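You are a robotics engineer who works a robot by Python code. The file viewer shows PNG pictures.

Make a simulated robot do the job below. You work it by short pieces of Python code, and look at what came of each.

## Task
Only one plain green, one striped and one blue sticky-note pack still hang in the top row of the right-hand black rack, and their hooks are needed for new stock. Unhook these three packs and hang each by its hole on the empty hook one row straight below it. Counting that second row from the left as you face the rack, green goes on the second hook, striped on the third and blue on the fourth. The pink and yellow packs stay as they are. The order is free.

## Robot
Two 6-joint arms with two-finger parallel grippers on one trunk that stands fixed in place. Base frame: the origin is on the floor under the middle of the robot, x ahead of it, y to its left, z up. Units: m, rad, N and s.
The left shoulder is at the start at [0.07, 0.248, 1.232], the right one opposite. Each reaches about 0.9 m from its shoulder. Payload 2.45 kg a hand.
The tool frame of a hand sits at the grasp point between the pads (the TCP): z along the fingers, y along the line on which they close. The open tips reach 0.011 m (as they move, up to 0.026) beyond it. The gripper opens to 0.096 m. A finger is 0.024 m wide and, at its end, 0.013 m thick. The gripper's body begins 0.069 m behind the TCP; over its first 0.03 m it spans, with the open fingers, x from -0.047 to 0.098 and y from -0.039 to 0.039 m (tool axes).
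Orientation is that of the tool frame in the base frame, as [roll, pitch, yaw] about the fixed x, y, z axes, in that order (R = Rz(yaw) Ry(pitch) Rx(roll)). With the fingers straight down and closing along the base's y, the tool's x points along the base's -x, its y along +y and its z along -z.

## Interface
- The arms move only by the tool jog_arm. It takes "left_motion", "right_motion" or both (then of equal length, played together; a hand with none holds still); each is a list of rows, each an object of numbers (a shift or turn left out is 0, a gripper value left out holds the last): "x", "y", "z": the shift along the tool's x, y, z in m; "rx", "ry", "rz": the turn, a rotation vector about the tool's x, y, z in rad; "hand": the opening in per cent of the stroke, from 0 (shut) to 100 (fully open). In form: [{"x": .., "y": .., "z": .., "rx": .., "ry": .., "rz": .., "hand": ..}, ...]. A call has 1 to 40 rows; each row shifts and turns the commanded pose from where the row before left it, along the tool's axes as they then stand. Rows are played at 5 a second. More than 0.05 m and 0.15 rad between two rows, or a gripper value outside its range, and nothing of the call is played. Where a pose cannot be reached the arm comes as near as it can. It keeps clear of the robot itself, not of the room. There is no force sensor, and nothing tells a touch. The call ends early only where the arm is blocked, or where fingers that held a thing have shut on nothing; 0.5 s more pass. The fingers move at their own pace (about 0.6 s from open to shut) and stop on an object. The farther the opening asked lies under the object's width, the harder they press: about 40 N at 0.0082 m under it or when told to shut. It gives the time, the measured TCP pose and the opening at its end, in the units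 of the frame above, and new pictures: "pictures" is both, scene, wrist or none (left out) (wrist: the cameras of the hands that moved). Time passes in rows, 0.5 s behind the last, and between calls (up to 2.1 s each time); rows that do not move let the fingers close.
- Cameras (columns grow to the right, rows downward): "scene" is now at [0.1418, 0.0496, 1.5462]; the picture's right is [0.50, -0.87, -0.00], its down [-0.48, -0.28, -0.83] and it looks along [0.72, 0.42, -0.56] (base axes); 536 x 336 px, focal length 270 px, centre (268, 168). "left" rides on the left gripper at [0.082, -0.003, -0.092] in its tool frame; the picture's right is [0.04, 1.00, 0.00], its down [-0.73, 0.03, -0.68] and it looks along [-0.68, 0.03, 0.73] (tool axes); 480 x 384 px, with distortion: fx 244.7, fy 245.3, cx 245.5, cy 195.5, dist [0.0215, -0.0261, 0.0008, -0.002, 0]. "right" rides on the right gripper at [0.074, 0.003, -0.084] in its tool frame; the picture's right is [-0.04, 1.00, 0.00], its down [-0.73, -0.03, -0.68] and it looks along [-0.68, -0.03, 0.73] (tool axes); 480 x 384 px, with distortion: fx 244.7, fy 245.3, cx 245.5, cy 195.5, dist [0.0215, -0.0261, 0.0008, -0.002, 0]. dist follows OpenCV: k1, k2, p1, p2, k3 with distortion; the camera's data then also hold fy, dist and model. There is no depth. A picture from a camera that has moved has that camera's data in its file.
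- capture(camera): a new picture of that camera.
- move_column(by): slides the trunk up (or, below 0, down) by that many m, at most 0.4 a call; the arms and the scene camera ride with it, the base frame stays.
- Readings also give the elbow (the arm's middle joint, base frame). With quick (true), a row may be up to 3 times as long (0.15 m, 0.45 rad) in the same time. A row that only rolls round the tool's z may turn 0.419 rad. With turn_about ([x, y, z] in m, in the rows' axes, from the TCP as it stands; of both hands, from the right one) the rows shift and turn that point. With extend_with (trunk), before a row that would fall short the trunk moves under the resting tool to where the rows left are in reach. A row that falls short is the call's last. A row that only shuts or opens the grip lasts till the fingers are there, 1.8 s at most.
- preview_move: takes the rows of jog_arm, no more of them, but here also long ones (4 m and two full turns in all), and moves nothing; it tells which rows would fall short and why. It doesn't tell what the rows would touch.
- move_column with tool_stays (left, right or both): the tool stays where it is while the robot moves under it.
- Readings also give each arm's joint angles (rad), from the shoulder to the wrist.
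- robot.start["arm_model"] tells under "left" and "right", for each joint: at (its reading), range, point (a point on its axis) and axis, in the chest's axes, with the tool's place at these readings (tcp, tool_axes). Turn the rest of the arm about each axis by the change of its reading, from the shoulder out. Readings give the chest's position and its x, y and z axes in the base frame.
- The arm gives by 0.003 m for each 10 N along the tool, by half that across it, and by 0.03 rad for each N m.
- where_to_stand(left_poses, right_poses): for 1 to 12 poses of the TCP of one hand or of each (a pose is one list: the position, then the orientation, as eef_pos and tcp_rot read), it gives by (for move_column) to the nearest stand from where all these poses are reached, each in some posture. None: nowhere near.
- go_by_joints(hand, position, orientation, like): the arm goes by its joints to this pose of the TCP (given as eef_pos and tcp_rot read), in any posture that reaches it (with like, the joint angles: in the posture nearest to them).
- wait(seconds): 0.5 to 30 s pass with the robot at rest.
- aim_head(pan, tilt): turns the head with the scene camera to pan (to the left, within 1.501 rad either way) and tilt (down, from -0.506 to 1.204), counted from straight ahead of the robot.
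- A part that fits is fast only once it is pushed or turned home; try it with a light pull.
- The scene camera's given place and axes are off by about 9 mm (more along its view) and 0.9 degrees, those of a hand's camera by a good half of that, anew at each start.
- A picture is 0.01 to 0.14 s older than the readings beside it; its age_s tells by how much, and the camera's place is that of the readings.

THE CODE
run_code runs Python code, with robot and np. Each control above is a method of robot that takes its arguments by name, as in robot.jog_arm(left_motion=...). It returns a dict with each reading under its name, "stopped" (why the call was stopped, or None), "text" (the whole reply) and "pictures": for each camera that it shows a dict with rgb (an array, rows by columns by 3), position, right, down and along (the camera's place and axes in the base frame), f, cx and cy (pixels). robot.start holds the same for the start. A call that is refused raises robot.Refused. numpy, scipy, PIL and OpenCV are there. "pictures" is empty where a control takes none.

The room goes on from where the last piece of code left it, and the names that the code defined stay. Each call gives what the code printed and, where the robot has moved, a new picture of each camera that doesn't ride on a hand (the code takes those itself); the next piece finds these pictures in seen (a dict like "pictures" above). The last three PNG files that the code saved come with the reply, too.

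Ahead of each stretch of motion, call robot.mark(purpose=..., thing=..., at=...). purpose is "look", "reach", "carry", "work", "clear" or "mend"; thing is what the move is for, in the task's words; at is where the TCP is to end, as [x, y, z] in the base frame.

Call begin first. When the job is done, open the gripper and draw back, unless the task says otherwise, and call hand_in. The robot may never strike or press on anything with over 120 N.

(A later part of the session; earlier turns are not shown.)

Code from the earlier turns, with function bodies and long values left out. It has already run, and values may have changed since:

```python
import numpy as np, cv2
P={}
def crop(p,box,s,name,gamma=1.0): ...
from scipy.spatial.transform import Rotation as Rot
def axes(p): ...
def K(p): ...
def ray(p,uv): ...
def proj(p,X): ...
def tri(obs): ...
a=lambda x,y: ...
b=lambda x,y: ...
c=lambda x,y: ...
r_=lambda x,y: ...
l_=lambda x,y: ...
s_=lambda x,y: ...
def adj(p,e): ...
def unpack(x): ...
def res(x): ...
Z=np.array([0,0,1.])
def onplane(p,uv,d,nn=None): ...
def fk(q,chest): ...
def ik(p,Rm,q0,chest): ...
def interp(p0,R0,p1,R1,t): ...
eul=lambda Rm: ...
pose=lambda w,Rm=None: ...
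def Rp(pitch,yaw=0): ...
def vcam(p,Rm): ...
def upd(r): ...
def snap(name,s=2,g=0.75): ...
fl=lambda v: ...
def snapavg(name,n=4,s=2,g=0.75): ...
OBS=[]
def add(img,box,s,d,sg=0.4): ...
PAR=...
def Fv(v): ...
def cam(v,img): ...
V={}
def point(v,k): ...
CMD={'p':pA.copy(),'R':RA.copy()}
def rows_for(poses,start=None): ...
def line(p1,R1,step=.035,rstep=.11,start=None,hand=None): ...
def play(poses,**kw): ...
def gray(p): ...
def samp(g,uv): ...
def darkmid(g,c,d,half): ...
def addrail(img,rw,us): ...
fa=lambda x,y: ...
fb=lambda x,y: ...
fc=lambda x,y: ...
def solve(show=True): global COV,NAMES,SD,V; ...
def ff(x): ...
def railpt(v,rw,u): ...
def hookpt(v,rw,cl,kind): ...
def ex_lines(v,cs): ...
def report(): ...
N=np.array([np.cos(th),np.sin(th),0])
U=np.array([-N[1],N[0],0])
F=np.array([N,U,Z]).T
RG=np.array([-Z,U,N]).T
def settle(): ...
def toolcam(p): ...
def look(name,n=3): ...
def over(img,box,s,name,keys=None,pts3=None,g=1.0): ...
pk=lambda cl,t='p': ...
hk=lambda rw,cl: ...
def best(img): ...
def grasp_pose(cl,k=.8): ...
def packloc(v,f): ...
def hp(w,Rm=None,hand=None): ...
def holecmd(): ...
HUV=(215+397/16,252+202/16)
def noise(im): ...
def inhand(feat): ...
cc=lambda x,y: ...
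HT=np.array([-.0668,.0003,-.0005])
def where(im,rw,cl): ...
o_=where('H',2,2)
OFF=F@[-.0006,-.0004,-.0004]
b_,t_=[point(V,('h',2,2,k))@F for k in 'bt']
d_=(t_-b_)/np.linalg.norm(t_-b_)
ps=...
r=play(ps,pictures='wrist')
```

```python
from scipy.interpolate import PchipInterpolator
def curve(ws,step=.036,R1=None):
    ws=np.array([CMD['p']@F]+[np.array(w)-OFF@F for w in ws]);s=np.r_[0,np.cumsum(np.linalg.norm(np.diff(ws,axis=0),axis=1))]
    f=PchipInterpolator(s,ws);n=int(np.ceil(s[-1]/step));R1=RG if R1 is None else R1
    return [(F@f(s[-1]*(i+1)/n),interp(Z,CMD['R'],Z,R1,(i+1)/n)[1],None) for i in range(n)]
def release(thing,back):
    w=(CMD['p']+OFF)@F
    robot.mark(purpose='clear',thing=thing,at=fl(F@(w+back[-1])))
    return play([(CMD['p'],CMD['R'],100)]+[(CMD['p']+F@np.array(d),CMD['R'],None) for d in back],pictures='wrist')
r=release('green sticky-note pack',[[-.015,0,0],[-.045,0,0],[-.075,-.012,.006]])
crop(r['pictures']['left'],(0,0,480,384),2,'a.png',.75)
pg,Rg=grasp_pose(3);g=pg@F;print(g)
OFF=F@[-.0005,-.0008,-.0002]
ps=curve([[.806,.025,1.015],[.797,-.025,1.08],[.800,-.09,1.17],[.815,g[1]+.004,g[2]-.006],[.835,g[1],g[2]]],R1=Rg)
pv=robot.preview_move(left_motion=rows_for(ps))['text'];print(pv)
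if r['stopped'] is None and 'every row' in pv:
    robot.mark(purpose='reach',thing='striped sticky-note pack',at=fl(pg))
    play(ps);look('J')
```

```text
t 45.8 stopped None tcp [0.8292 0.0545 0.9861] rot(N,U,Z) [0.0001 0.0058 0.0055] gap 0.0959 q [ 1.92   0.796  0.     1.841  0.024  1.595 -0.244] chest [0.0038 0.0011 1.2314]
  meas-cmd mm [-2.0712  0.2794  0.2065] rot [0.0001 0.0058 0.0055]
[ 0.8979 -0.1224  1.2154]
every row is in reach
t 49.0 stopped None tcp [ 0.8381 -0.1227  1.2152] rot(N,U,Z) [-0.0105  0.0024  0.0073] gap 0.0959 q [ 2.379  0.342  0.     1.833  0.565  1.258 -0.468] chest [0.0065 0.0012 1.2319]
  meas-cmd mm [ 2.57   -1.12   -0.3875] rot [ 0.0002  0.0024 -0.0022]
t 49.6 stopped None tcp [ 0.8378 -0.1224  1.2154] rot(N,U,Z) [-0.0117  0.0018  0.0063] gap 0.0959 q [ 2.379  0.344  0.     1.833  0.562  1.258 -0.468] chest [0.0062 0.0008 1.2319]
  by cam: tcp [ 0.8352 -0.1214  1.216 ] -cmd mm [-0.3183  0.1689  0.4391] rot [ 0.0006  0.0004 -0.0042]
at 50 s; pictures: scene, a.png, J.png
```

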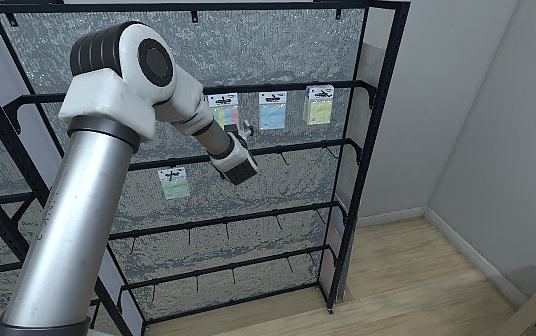

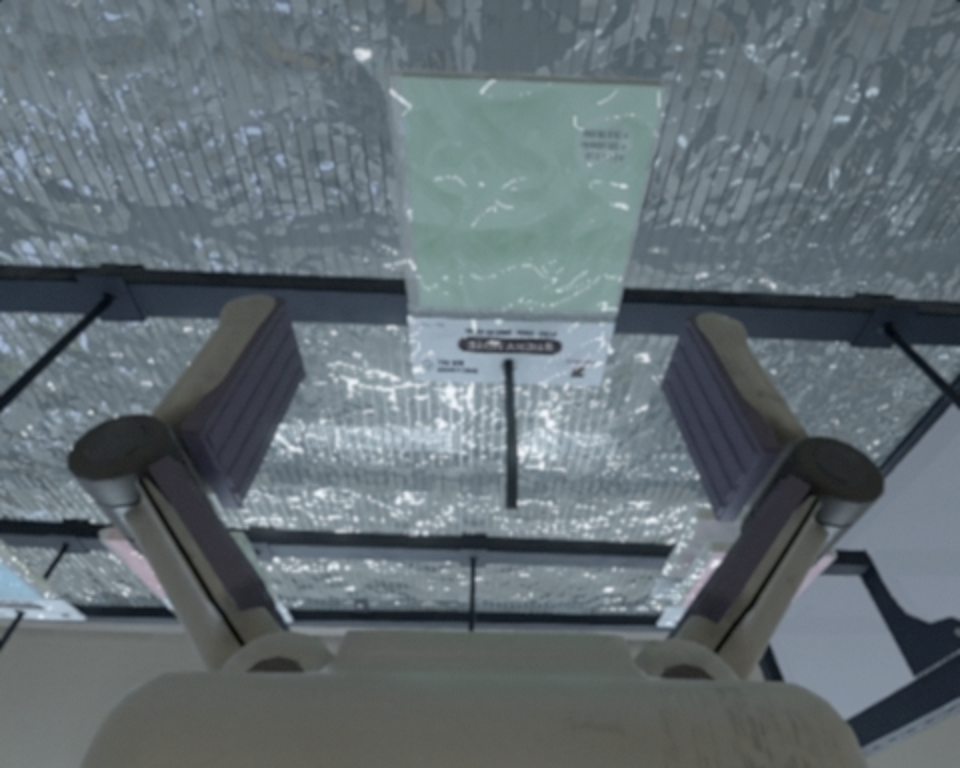

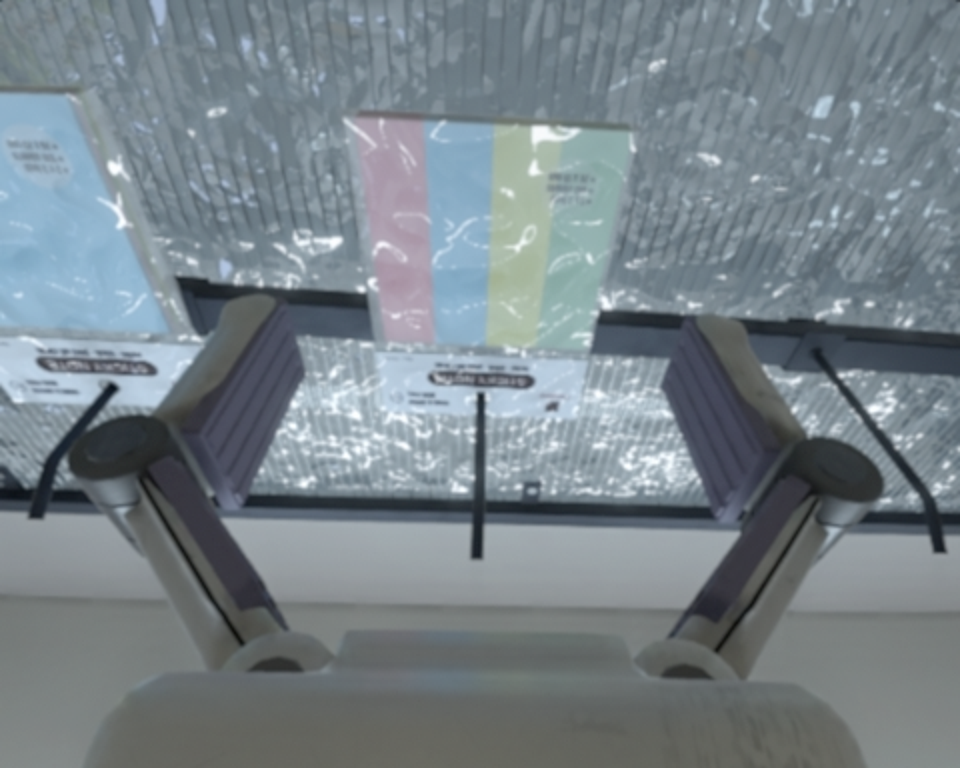

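```python
pk=lambda cl,t='p':[(t,cl,f) for f in('HC','TL','TR','ML','MR','OL','OR','logo')]
over('J',(175,165,305,290),8,'a.png',pk(3)+hk(1,3))
over('J',(0,160,110,270),8,'b.png',pk(4)+hk(1,4))
over('J',(385,155,480,285),8,'c.png',hk(1,2))
```

```text
('p', 3, 'HC') [518. 261.]
('p', 3, 'TL') [894. 353.]
('p', 3, 'TR') [133. 327.]
('p', 3, 'ML') [947. 111.]
('p', 3, 'MR') [95. 79.]
('p', 3, 'OL') [733. 202.]
('p', 3, 'OR') [306. 187.]
('p', 3, 'logo') [800. 300.]
('h', 1, 3, 'r') [523.   1.]
('h', 1, 3, 'b') [509. 679.]
('h', 1, 3, 't') [501. 910.]
('p', 4, 'HC') [428. 254.]
('p', 4, 'TL') [900. 349.]
('p', 4, 'TR') [ 61. 327.]
('p', 4, 'ML') [789.  90.]
('p', 4, 'MR') [-146.   61.]
('p', 4, 'OL') [620. 189.]
('p', 4, 'OR') [147. 175.]
('p', 4, 'logo') [762. 293.]
('h', 1, 4, 'r') [691. -36.]
('h', 1, 4, 'b') [197. 561.]
('h', 1, 4, 't') [135. 787.]
('h', 1, 2, 'r') [187. 165.]
('h', 1, 2, 'b') [639. 759.]
('h', 1, 2, 't') [681. 965.]
at 50 s; pictures: a.png, b.png, c.png
```

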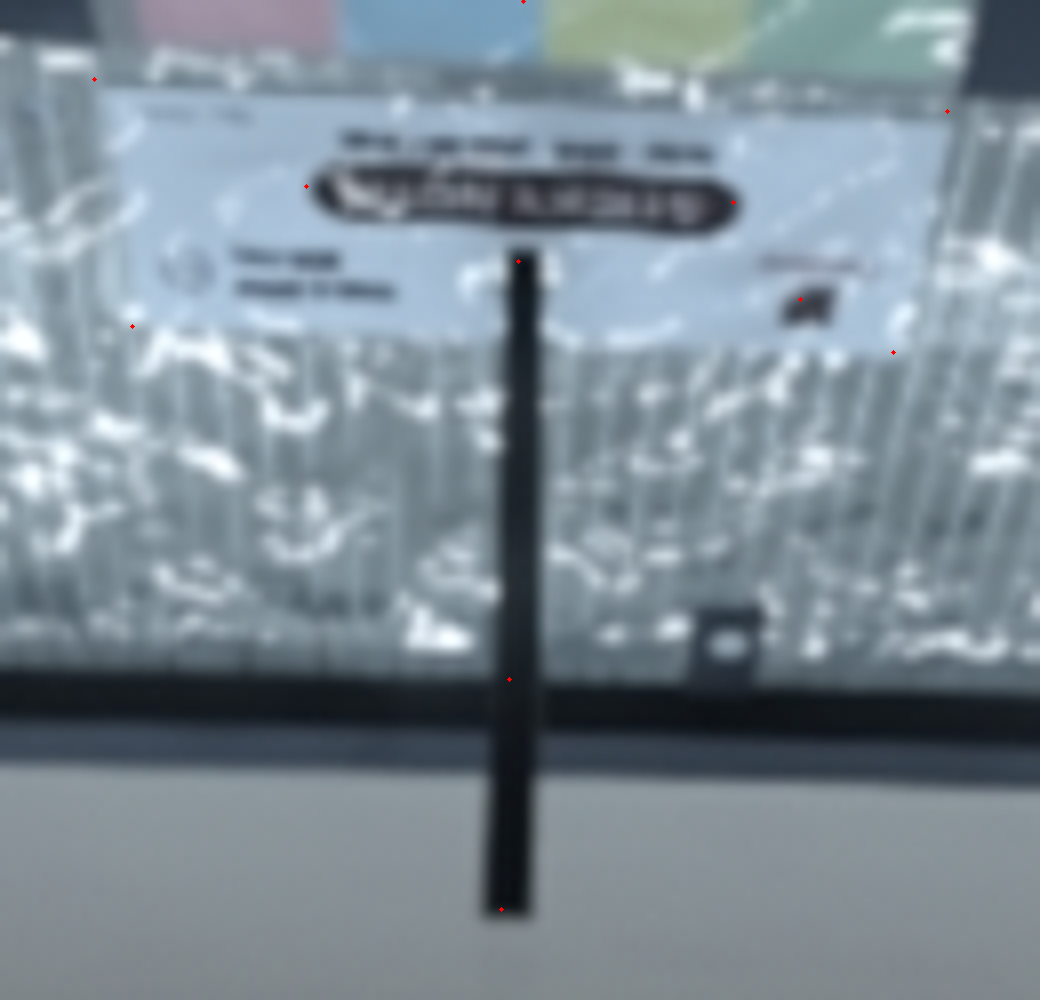

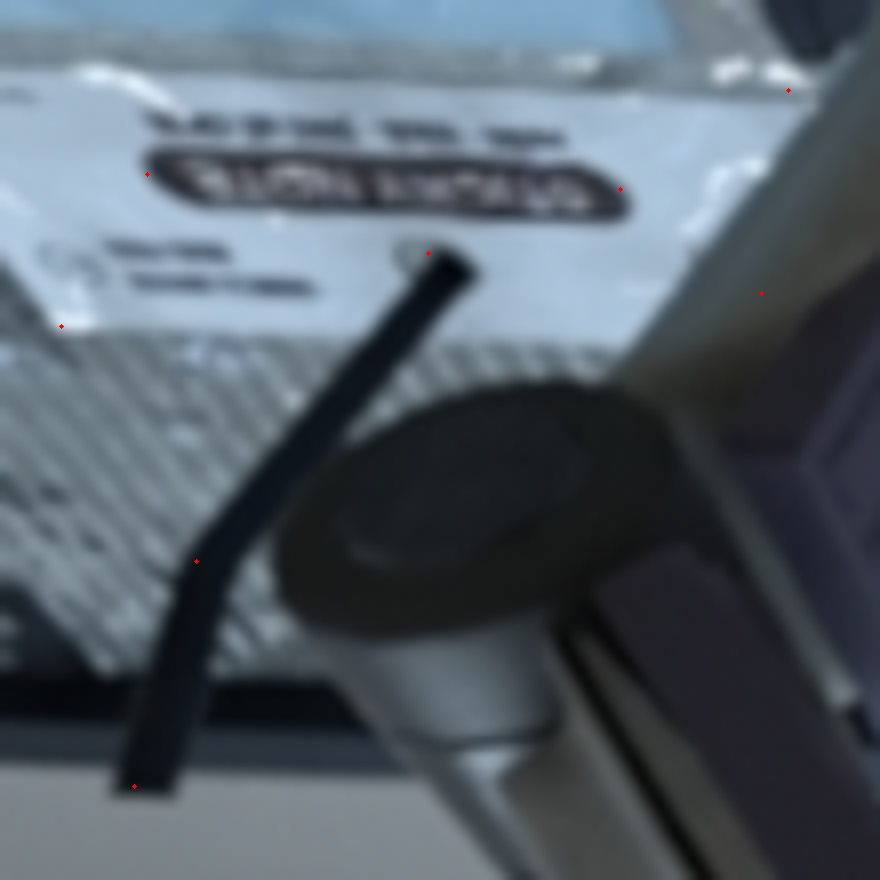

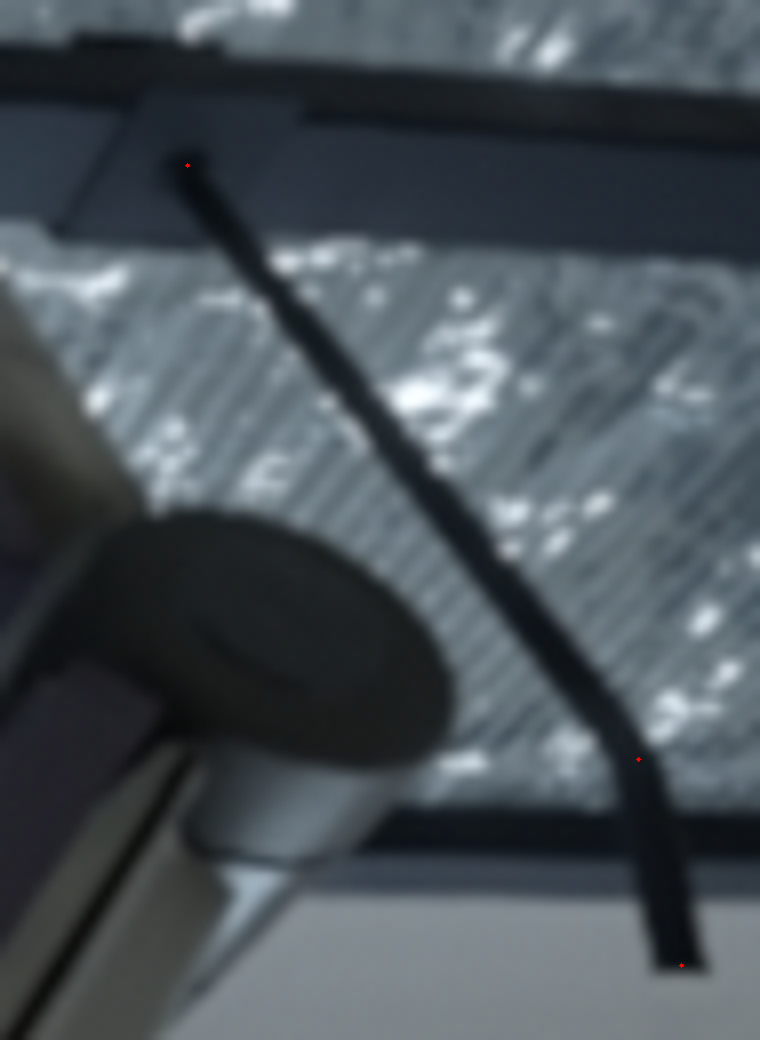

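```python
OBS[:]=[o for o in OBS if not(o[0] in 'FG' and o[1] in(('h',1,2,'t'),('h',1,3,'t')))]
add('F',(215,252),16,{('h',1,2,'t'):(359,797)});add('G',(30,225),9,{('h',1,3,'t'):(245,806)});add('G',(205,245),12,{('h',1,2,'t'):(276,790)})
add('J',(175,165),8,{('p',3,'HC'):(523,270,.5),('p',3,'OL'):(742,207),('p',3,'OR'):(311,193),('p',3,'ML'):(950,120),('p',3,'MR'):(103,87),('p',3,'logo'):(808,305),('p',3,'TL'):(903,356,.8),('h',1,3,'t'):(507,918)})
add('J',(0,160),8,{('p',4,'HC'):(436,264),('p',4,'OL'):(625,196,.6),('p',4,'OR'):(150,178,.6),('h',1,4,'t'):(143,795),('h',1,4,'b'):(208,564,.6)})
add('J',(385,155),8,{('h',1,2,'r'):(185,167,.6),('h',1,2,'b'):(638,766,.6),('h',1,2,'t'):(681,971)})
add('J',(0,0),2,{('p',3,'bar'):(571,188,1),('p',4,'bar'):(39,156,1)})
noise('J');solve(False);report()
tp,tR=best('J');print('off',(tp-CMD['p'])@F*1e3,Rot.from_matrix(tR@CMD['R'].T).as_rotvec()@F)
OFF=tp-CMD['p'];assert np.linalg.norm(OFF)<.003
pg,Rg=grasp_pose(3);print(pg@F)
ps=line(pg-OFF-N*.02,Rg,step=.03);ps+=line(pg-OFF,Rg,step=.012,start=ps[-1])
play(ps+[(ps[-1][0],Rg,78)]);snapavg('K',3)
over('K',(165,230,320,320),7,'b.png',pk(3))
```

```text
rms 0.4783219508863934 cost 117.8788960932452
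  out A ('p', 3, 'hole') [-0.7  0.9]
  out C ('p', 3, 'ML') [ 1.3 -0.3]
  out D ('p', 2, 'ML') [ 0.9 -0.1]
  out D ('p', 2, 'HC') [ 0.3 -1.1]
(1, 2) r[0.9478 0.0547 1.2877] b[0.8559 0.0545 1.2884] t[0.8393 0.0544 1.298 ]
(1, 3) r[ 0.9478 -0.1211  1.2835] b[ 0.8465 -0.1212  1.2834] t[ 0.8298 -0.1212  1.2929]
(1, 4) r[ 0.9477 -0.2701  1.2801] b[ 0.8557 -0.2701  1.2803] t[ 0.839  -0.2701  1.2899]
(2, 2) r[0.9507 0.066  1.0475] b[0.8572 0.0661 1.0477] t[0.8405 0.0662 1.0573]
(2, 3) r[ 0.9506 -0.1293  1.0477] b[ 0.8572 -0.1293  1.048 ] t[ 0.8405 -0.1293  1.0576]
(2, 4) r[ 0.9505 -0.3143  1.048 ] b[ 0.857  -0.3144  1.0483] t[ 0.8403 -0.3144  1.0579]
pack 2 [0.9044 0.0546 1.288 ] [np.float64(-0.0127), np.float64(0.0033), np.float64(-0.0425)]
pack 3 [ 0.8976 -0.1211  1.2835] [np.float64(-0.0126), np.float64(0.003), np.float64(0.0099)]
pack 4 [ 0.893  -0.2701  1.2802] [np.float64(0.0133), np.float64(0.0083), np.float64(-0.0264)]
off [-0.1991 -0.2258  0.0904] [ 0.0003  0.0005 -0.0039]
[ 0.8976 -0.122   1.2155]
t 51.7 stopped None tcp [ 0.8983 -0.1207  1.2145] rot(N,U,Z) [-0.0106  0.0022  0.0083] gap 0.0835 q [ 2.3    0.401  0.     1.607  0.527  1.117 -0.534] chest [0.0061 0.0009 1.2319]
  meas-cmd mm [ 0.497   1.0627 -0.9049] rot [-0.0005  0.0022  0.0003]
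('p', 3, 'HC') [508. 236.]
('p', 3, 'TL') [928. 312.]
('p', 3, 'TR') [ 77. 291.]
('p', 3, 'ML') [1002.  106.]
('p', 3, 'MR') [16. 79.]
('p', 3, 'OL') [754. 185.]
('p', 3, 'OR') [265. 172.]
('p', 3, 'logo') [827. 268.]
at 52 s; pictures: scene, K.png, b.png
```

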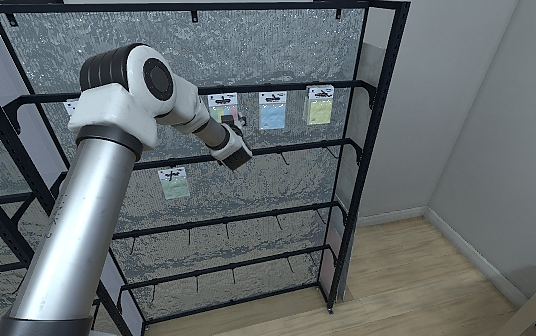

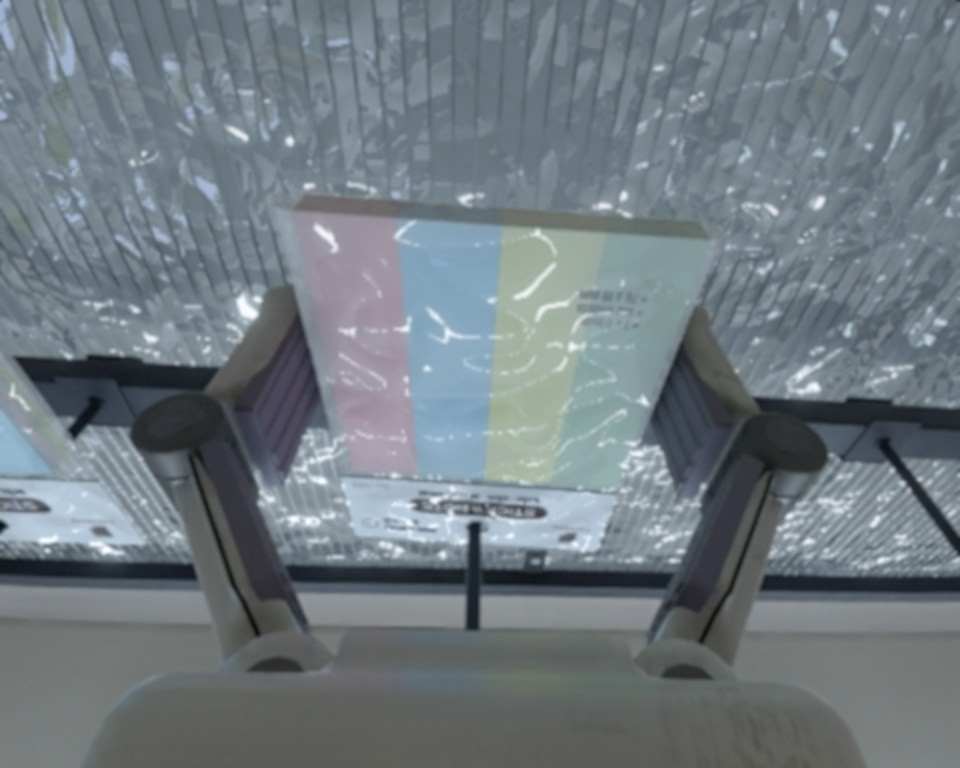

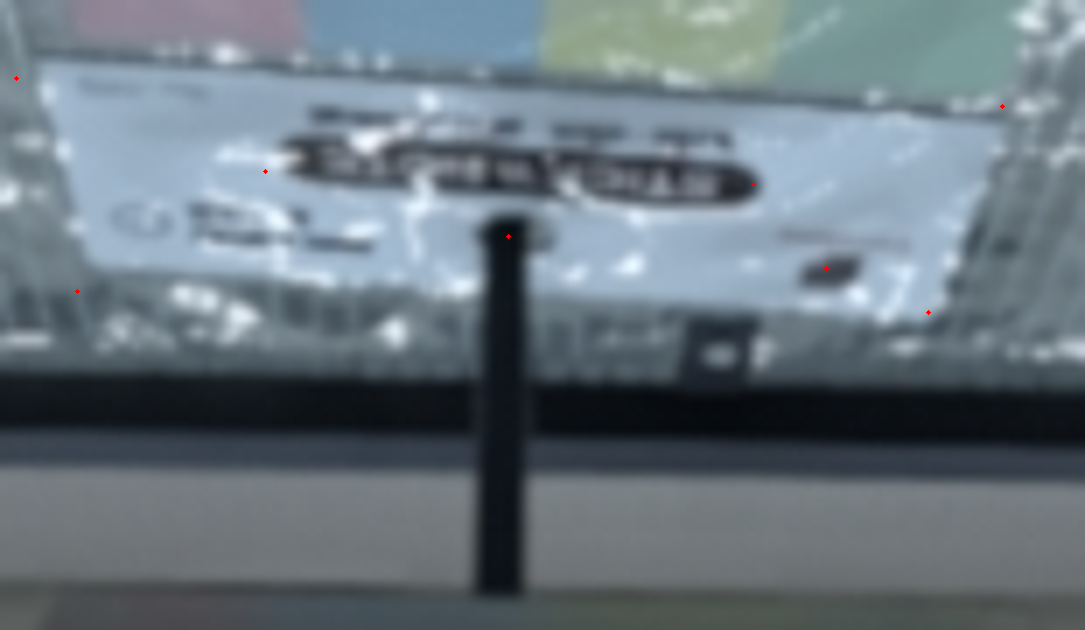

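```python
HUV=cc(516,235);EX=np.array([1.,0,0])
print(inhand({'OL':cc(761,187),'OR':cc(277,157),'ML':cc(1003,119),'MR':cc(37,58),'TL':cc(935,320),'TR':cc(88,267),'logo':cc(831,271),'bar':(612/2,310/2)}))
HT=onplane(cam(V,'T'),HUV,-.0667,EX);print(HT)
tp,tR=toolcam(P['K']);print('cam off',(tp-CMD['p'])@F)
b_,t_=[point(V,('h',1,3,k))@F for k in 'bt'];d_=(t_-b_)/np.linalg.norm(t_-b_)
OFF=F@[.0001,0,-.0005];OFF=OFF+U*(b_[1]+.0008-holecmd()[1]);h0=holecmd();print(OFF@F,h0)
t2=point(V,('h',2,3,'t'))@F
Rg=CMD['R'];Rmid=interp(h0,Rg,h0,RG,.5)[1]
ps=[hp([h0[0]-.003,b_[1]+.0003,b_[2]],Rg),hp([h0[0]-.018,b_[1],b_[2]],Rmid),hp([h0[0]-.034,b_[1],b_[2]]),hp(b_+[.005,0,0])]
ps+=[hp(b_+d_*s) for s in (.0005,.006,.012,.018,.026)]
ps+=[hp(t_+[-.019,0,.003]),hp(t_+[-.025,-.001,-.013]),hp([.805,-.124,1.25]),hp([.809,-.126,1.218]),hp([.813,-.128,1.188]),hp([.815,t2[1],1.168])]
pv=robot.preview_move(left_motion=rows_for(ps+[hp(t2+[-.02,0,0]),hp([.905,t2[1],1.046])]))['text'];print(pv)
if 'every row' in pv and np.linalg.norm(OFF)<.003:
    robot.mark(purpose='carry',thing='striped sticky-note pack',at=fl(hp([.905,t2[1],1.046])[0]))
    play(ps);look('M');over('M',(215,5,290,110),9,'b.png',hk(2,3));over('M',(165,230,320,320),7,'c.png',hk(1,3))
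```

```text
inhand [-0.0679 -0.0005  0.0003  0.0174  0.0039  0.029 ] 2.8 [0.0003 0.0001 0.0002 0.0025 0.0046 0.0034]
[-0.0659 -0.0005  0.0003]
[-0.0667 -0.0004  0.0002]
cam off [0.0007 0.0012 0.0009]
[ 0.0001  0.0012 -0.0005] [ 0.8981 -0.1204  1.2816]
every row is in reach
t 55.2 stopped None tcp [ 0.8137 -0.1291  1.1024] rot(N,U,Z) [-0.0012  0.0036 -0.0027] gap 0.0831 q [ 2.115  0.279  0.     1.826  0.546  1.41  -0.26 ] chest [0.0063 0.0007 1.232 ]
  meas-cmd mm [-0.9434  0.9041  0.6   ] rot [-0.0012  0.0036 -0.0027]
t 55.7 stopped None tcp [ 0.8136 -0.1293  1.1024] rot(N,U,Z) [-0.0013  0.0056  0.0013] gap 0.0831 q [ 2.117  0.279  0.     1.826  0.548  1.41  -0.26 ] chest [0.0064 0.0007 1.2319]
  by cam: tcp [ 0.8148 -0.1296  1.1014] -cmd mm [ 0.0899  0.4759 -0.3693] rot [-0.0013  0.004  -0.0015]
('h', 2, 3, 'r') [297.  77.]
('h', 2, 3, 'b') [306. 319.]
('h', 2, 3, 't') [298. 621.]
('h', 1, 3, 'r') [561. -33.]
('h', 1, 3, 'b') [557. 471.]
('h', 1, 3, 't') [553. 610.]
at 56 s; pictures: scene, M.png, b.png, c.png
```

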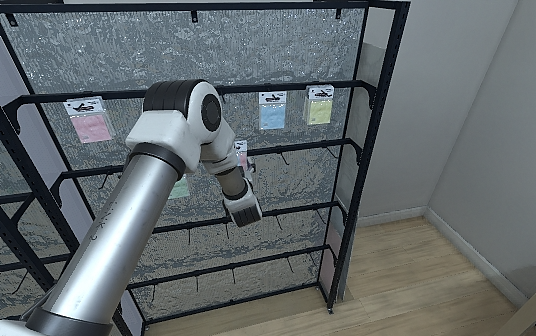

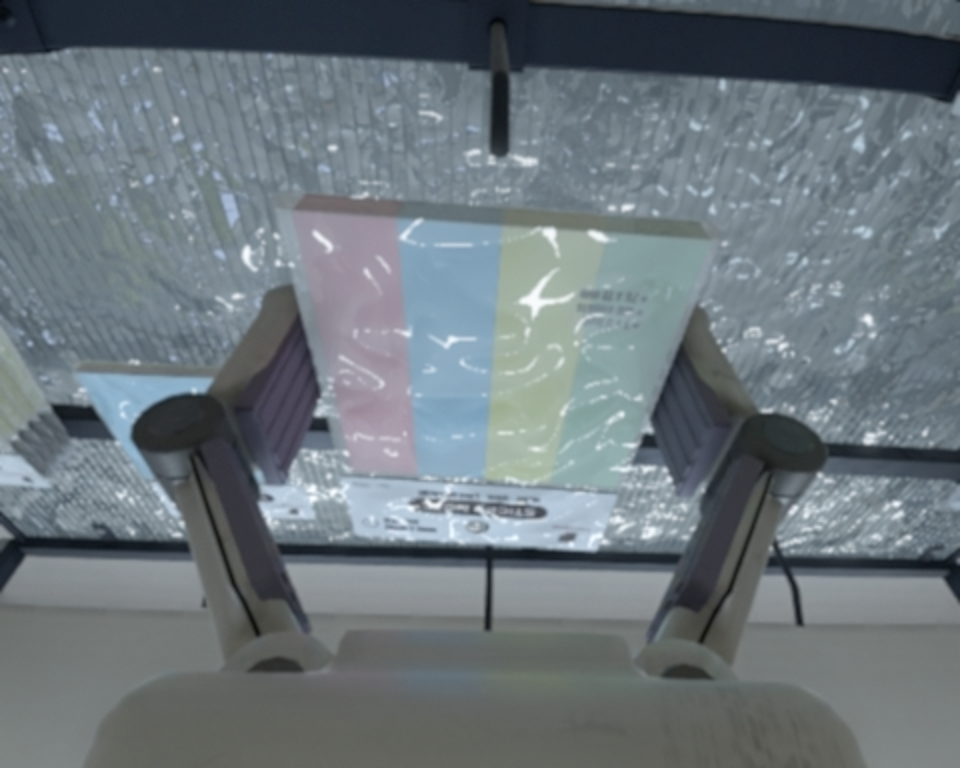

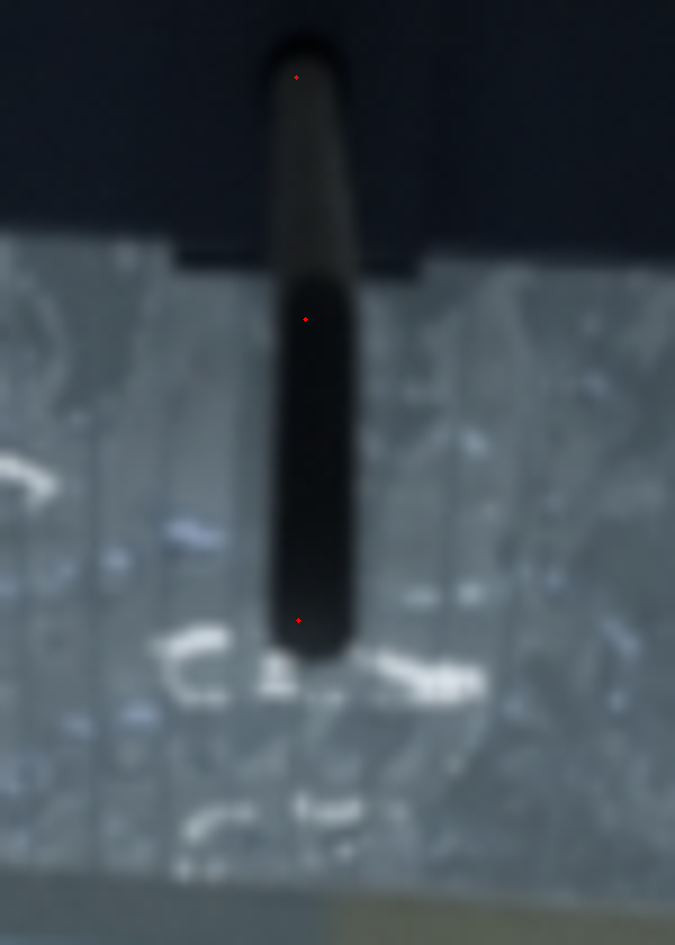

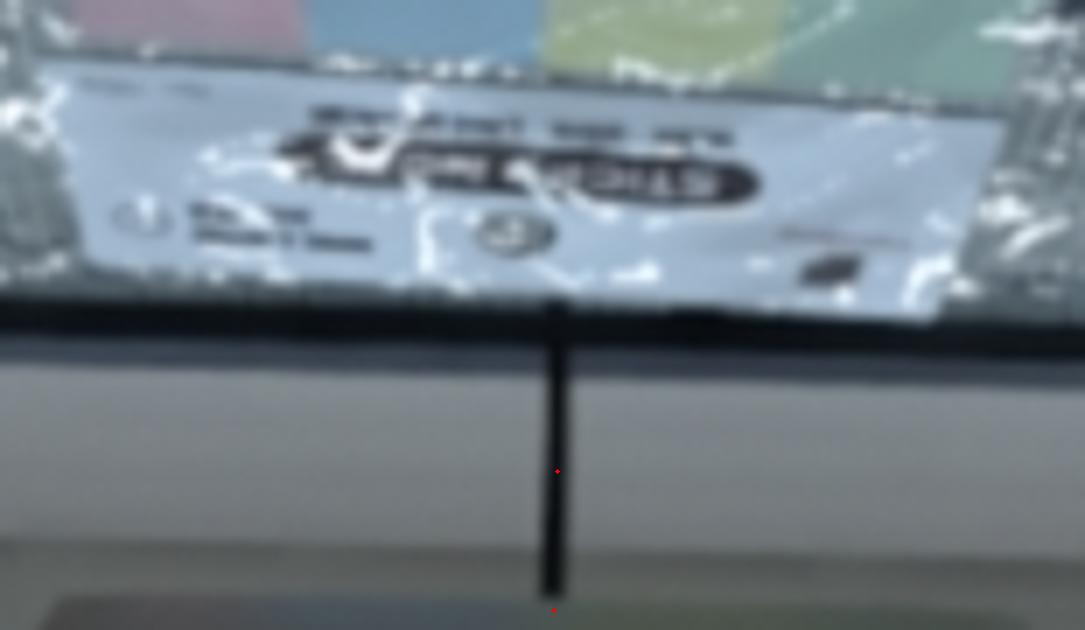

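```python
add('M',(215,5),9,{('h',2,3,'t'):(312,621),('h',2,3,'b'):(318,313,.7),('h',2,3,'r'):(304,77,.7)})
add('M',(0,0),2,{('h',1,2,'t'):(800,625,.7),('p',4,'logo'):(293.5,513,.7)})
noise('M');solve(False)
OFF=where('M',2,3);print(OFF@F);assert np.linalg.norm(OFF)<.003
OFF=OFF+F@[-.0003,.0003,.0003]
b_,t_=[point(V,('h',2,3,k))@F for k in 'bt'];d_=(t_-b_)/np.linalg.norm(t_-b_);print(b_,t_)
ps=[hp(t_+w) for w in ([-.025,0,.085],[-.024,0,.055],[-.022,0,.028],[-.018,0,.012],[-.012,0,.005],[-.006,0,.002],[-.002,0,.0003])]
play(ps);look('N')
over('N',(215,245,265,285),20,'c.png',hk(2,3))
over('N',(0,125,80,215),10,'b.png',hk(2,4),pts3=[Fv(V)@hookpt(V,2,4,l) for l in(.01,.02,.03)],g=.6)
```

```text
rms 0.47939333642049586 cost 119.6880409524463
  out A ('p', 3, 'hole') [-0.7  0.9]
  out C ('p', 3, 'ML') [ 1.3 -0.3]
  out D ('p', 2, 'ML') [ 0.9 -0.1]
  out D ('p', 2, 'HC') [ 0.3 -1.1]
off [-0.1237  0.1826 -0.3255] [-0.0017  0.0037 -0.001 ]
hole [ 0.815  -0.1302  1.1682] hole-tip mm [-25.3902  -1.1846 110.5034] tip px [[249.5631  73.9162]] hole px (238.71428571428572, 263.57142857142856)
[ 0.0001  0.0003 -0.0003]
[ 0.8571 -0.129   1.048 ] [ 0.8404 -0.129   1.0577]
t 57.5 stopped None tcp [ 0.8373 -0.1289  0.99  ] rot(N,U,Z) [-0.0006  0.0027 -0.0037] gap 0.0831 q [ 1.815  0.269  0.     1.574  0.532  1.403 -0.169] chest [0.0064 0.0009 1.2319]
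  meas-cmd mm [-1.0157  0.2489 -1.2966] rot [-0.0006  0.0027 -0.0037]
t 58.0 stopped None tcp [ 0.8371 -0.1288  0.9903] rot(N,U,Z) [-0.0013  0.0056 -0.0007] gap 0.0831 q [ 1.817  0.269  0.     1.576  0.532  1.401 -0.169] chest [0.0063 0.0007 1.2319]
  by cam: tcp [ 0.8382 -0.1282  0.9929] -cmd mm [-0.1781  0.9869  1.62  ] rot [-0.0016  0.0041 -0.0021]
('h', 2, 3, 'r') [  526. -1794.]
('h', 2, 3, 'b') [ 482. -285.]
('h', 2, 3, 't') [462. 294.]
('h', 2, 4, 'r') [456. 224.]
('h', 2, 4, 'b') [-338.  970.]
('h', 2, 4, 't') [-427. 1256.]
at 58 s; pictures: scene, N.png, c.png, b.png
```

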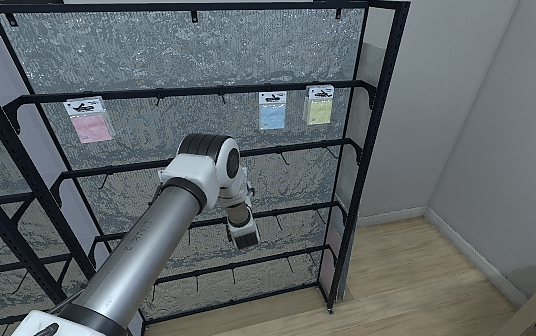

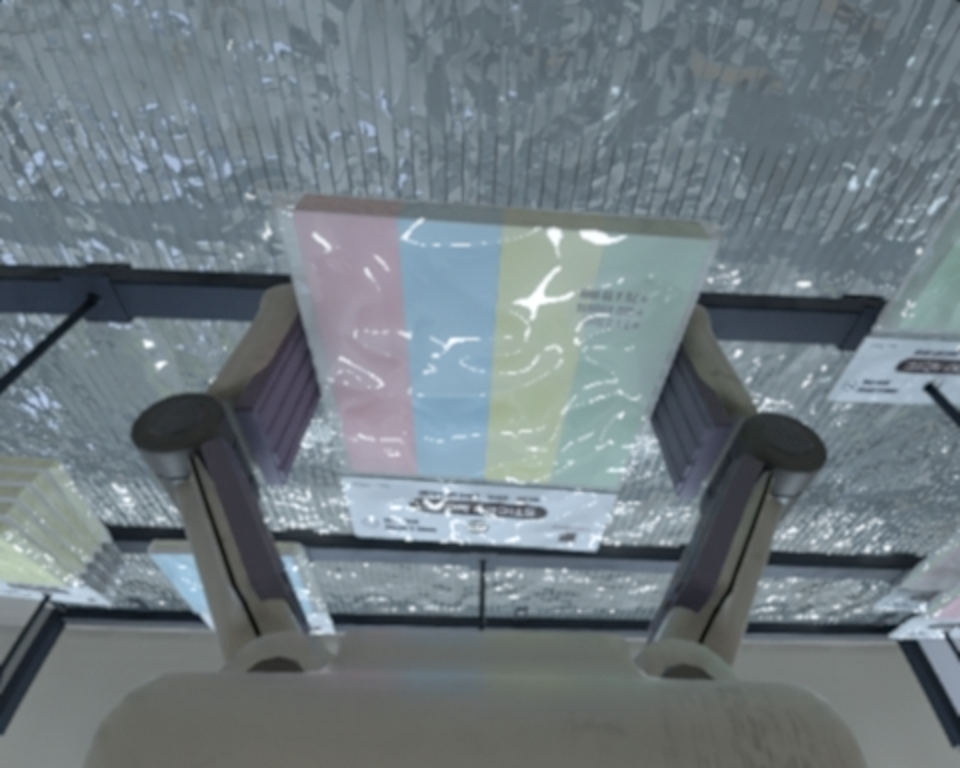

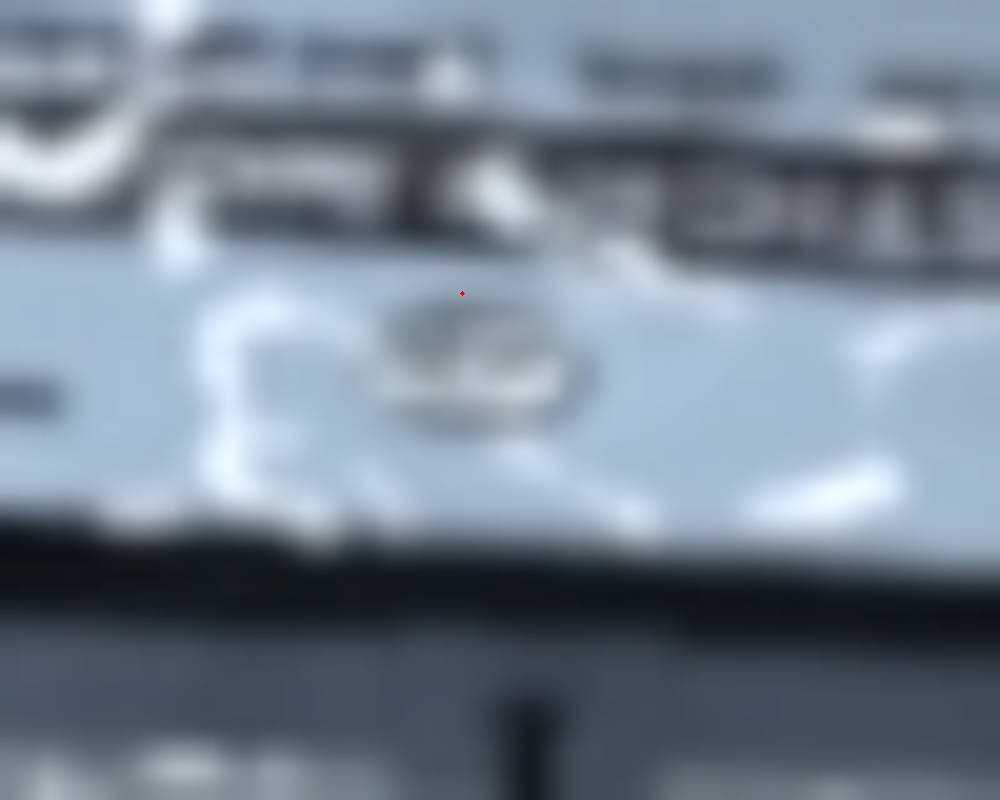

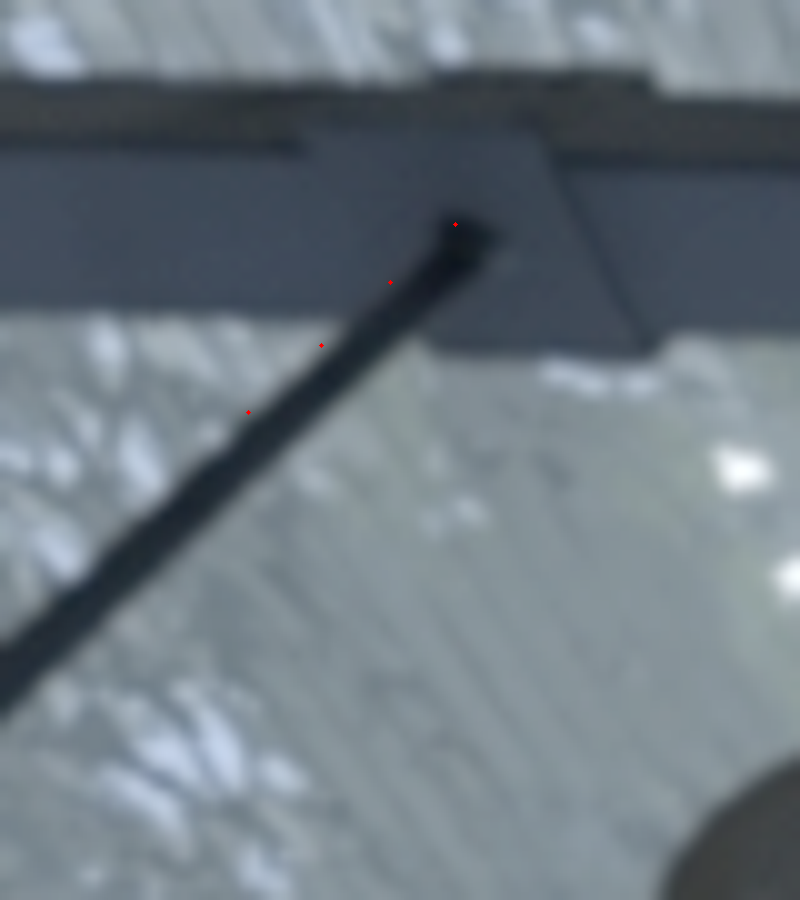

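```python
add('N',(0,125),10,{('h',2,4,'r'):(467,238,.6)})
add('N',(215,245),20,{('h',1,3,'r'):(531,718,.5)})
noise('N');PAR['nN_1']=(0,.001);PAR['nN_2']=(0,.001)
def edges(img,x0,x1,y0,y1):
    g=gray(P[img])[y0:y1,x0:x1].mean(1);d=np.diff(np.log(g+5));out=[]
    for i in (np.argmin(d),np.argmax(d)):
        i=int(np.clip(i,4,len(d)-5));seg=g[i-3:i+5];thr=(seg[0]+seg[-1])/2
        j=np.where(np.diff(np.sign(seg-thr))!=0)[0][0];out.append(round(y0+i-3+j+.5+(thr-seg[j])/(seg[j+1]-seg[j]),2))
    return out
for im in 'HN': print(im,edges(im,75,115,125,170),edges(im,370,410,140,180),edges(im,305,330,265,292))
solve(False);o_=where('N',2,3);print(o_@F)
print('H tip',proj(cam(V,'H'),point(V,('h',2,2,'t'))))
for im in 'HN':
    tp,tR=best(im);print(im,tp@F,Rot.from_matrix(tR@RG.T).as_rotvec()@F)
    cm=cam(V,im)
    for rw,xs in((2,(95,390)),(1,(317,))):
        uv=proj(cm,[Fv(V)@railpt(V,rw,u) for u in (tp@U)+np.linspace(-.22,.22,45)]);print('  ',rw,np.interp(xs,uv[:,0],uv[:,1]))
```

```text
H [np.float64(135.64), np.float64(160.41)] [np.float64(147.21), np.float64(170.8)] [np.float64(274.19), np.float64(281.53)]
N [np.float64(135.23), np.float64(159.81)] [np.float64(147.74), np.float64(171.47)] [np.float64(272.82), np.float64(280.11)]
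rms 0.4782211383890604 cost 120.22363781975577
  out A ('p', 3, 'hole') [-0.7  0.9]
  out C ('p', 3, 'ML') [ 1.3 -0.3]
  out D ('p', 2, 'ML') [ 0.9 -0.1]
  out D ('p', 2, 'HC') [ 0.3 -1.1]
off [-0.1284  0.7229  1.0454] [-0.0011  0.0043 -0.0022]
hole [ 0.8387 -0.1288  1.059 ] hole-tip mm [-1.5208  0.1396  1.2681] tip px [[238.5996 260.5281]] hole px (238.71428571428572, 263.57142857142856)
[0.0002 0.0008 0.001 ]
H tip [[235.3627 261.2997]]
H [0.8393 0.069  0.992 ] [0.0012 0.0015 0.0029]
   2 [151.068  161.1797]
   1 [284.9139]
N [ 0.8382 -0.1284  0.9923] [-0.0011  0.0043 -0.0022]
   2 [150.332  161.8477]
   1 [283.8785]
at 58 s; pictures: none, as the robot has not moved
```

```python
OFF=F@[-.0003,.0006,.0002]
b_,t_=[point(V,('h',2,3,k))@F for k in 'bt'];d_=(t_-b_)/np.linalg.norm(t_-b_);print(holecmd()-t_)
ps=[hp(t_+d_*s) for s in (-.0005,-.0035)]
play(ps);snapavg('O',2)
over('O',(215,245,265,285),20,'c.png',hk(2,3))
```

```text
[-0.002  -0.0001  0.0004]
t 58.7 stopped None tcp [ 0.8427 -0.1278  0.9875] rot(N,U,Z) [-0.0011  0.0036 -0.0027] gap 0.0831 q [ 1.808  0.276  0.     1.553  0.527  1.389 -0.175] chest [0.0065 0.0008 1.2319]
  meas-cmd mm [-0.6458  1.3155 -1.6216] rot [-0.0011  0.0036 -0.0027]
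('h', 2, 3, 'r') [  510. -1662.]
('h', 2, 3, 'b') [456. -86.]
('h', 2, 3, 't') [433. 506.]
at 59 s; pictures: scene, O.png, c.png
```

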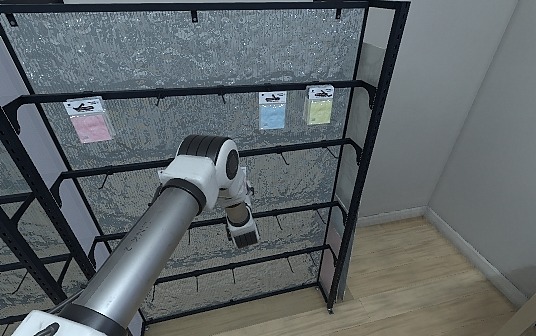

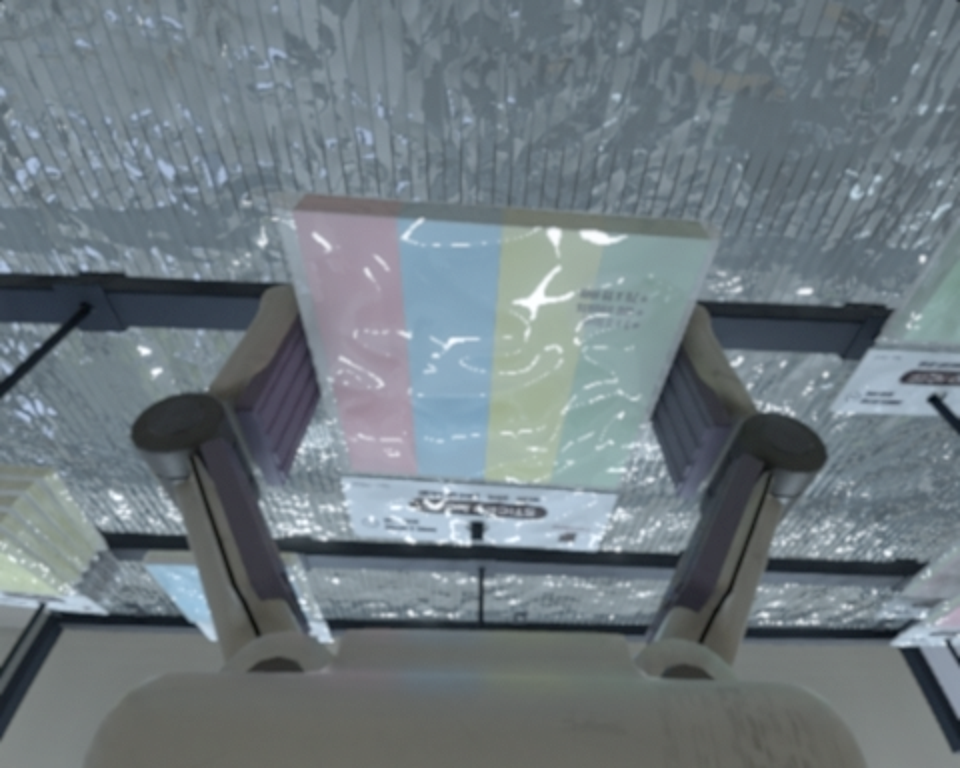

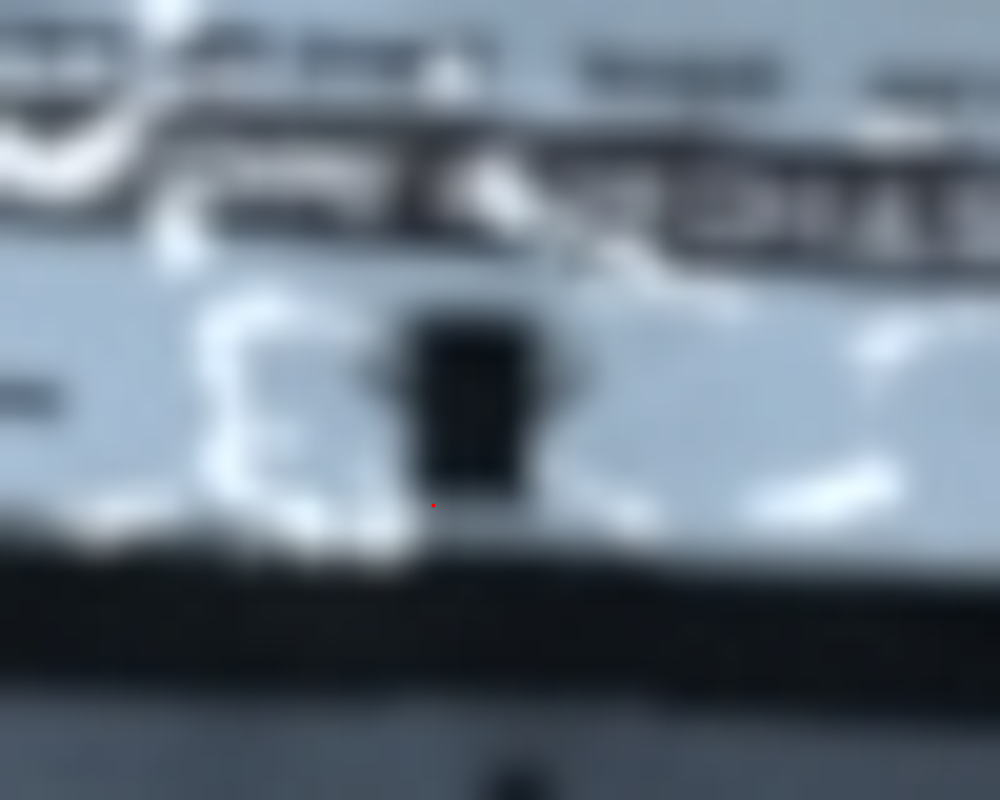

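```python
OFF=F@[-.0002,.0007,-.0003]
ps=[hp(t_+d_*s) for s in (-.009,-.0145)]+[hp(b_+w) for w in([.0005,0,.0002],[.006,0,0],[.019,0,0],[.034,0,0],[.045,0,-.0003],[.048,0,-.001])]
r=play(ps,pictures='wrist');crop(r['pictures']['left'],(0,0,480,384),2,'a.png',.75)
```

```text
t 60.5 stopped None tcp [ 0.9045 -0.13    0.9786] rot(N,U,Z) [-0.0008  0.0037  0.0003] gap 0.0831 q [ 1.719  0.319  0.     1.288  0.504  1.215 -0.237] chest [0.0065 0.001  1.2319]
  meas-cmd mm [-0.3893 -0.839  -2.1395] rot [-0.0008  0.0037  0.0003]
at 61 s; pictures: scene, a.png
```

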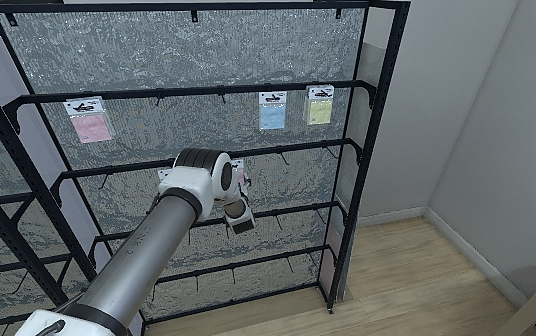

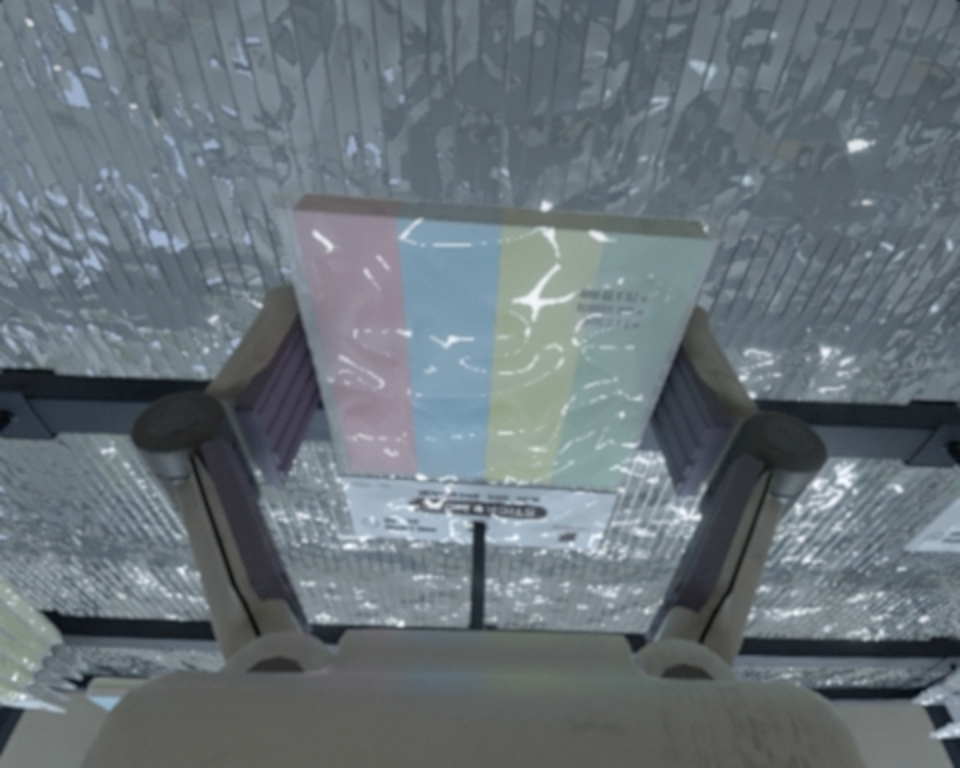

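```python
r=release('striped sticky-note pack',[[-.015,0,0],[-.045,0,0],[-.075,-.010,.006]])
crop(r['pictures']['left'],(0,0,480,384),2,'a.png',.75)
pg,Rg=grasp_pose(4);g=pg@F;print(g)
OFF=F@[0,.0003,-.0003]
ps=curve([[.806,-.160,1.015],[.799,-.198,1.08],[.802,-.248,1.17],[.815,g[1]+.003,g[2]-.006],[.835,g[1],g[2]]],R1=Rg)
pv=robot.preview_move(left_motion=rows_for(ps+[(pg,Rg)]))['text'];print(pv)
if r['stopped'] is None and 'every row' in pv:
    robot.mark(purpose='reach',thing='blue sticky-note pack',at=fl(pg))
    play(ps);look('Q');over('Q',(175,165,305,290),8,'b.png',pk(4)+hk(1,4))
```

```text
t 62.2 stopped None tcp [ 0.8318 -0.1381  0.9856] rot(N,U,Z) [-0.0006  0.0058 -0.0017] gap 0.096 q [ 1.801  0.239  0.     1.567  0.56   1.403 -0.164] chest [0.0065 0.001  1.2319]
  meas-cmd mm [ 1.9017  1.1233 -1.1395] rot [-0.0006  0.0058 -0.0017]
[ 0.8929 -0.2688  1.2121]
every row is in reach
t 65.0 stopped None tcp [ 0.8366 -0.2716  1.2116] rot(N,U,Z) [ 0.0067  0.0012 -0.0187] gap 0.096 q [ 2.185  0.019  0.     1.442  0.899  1.063 -0.571] chest [0.0062 0.0016 1.2315]
  meas-cmd mm [ 1.6012 -2.4659 -0.8277] rot [-0.0042  0.0012  0.0013]
t 65.5 stopped None tcp [ 0.8366 -0.2716  1.2116] rot(N,U,Z) [ 0.0067  0.0011 -0.0207] gap 0.096 q [ 2.185  0.019  0.     1.442  0.899  1.063 -0.571] chest [0.0061 0.0016 1.2315]
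  by cam: tcp [ 0.8357 -0.2709  1.2124] -cmd mm [ 0.6597 -1.7432  0.0192] rot [-0.0029  0.0018 -0.0008]
('p', 4, 'HC') [554. 303.]
('p', 4, 'TL') [932. 392.]
('p', 4, 'TR') [159. 367.]
('p', 4, 'ML') [994. 153.]
('p', 4, 'MR') [127. 121.]
('p', 4, 'OL') [775. 243.]
('p', 4, 'OR') [340. 228.]
('p', 4, 'logo') [840. 340.]
('h', 1, 4, 'r') [565.   9.]
('h', 1, 4, 'b') [542. 605.]
('h', 1, 4, 't') [533. 826.]
at 66 s; pictures: scene, a.png, Q.png, b.png
```

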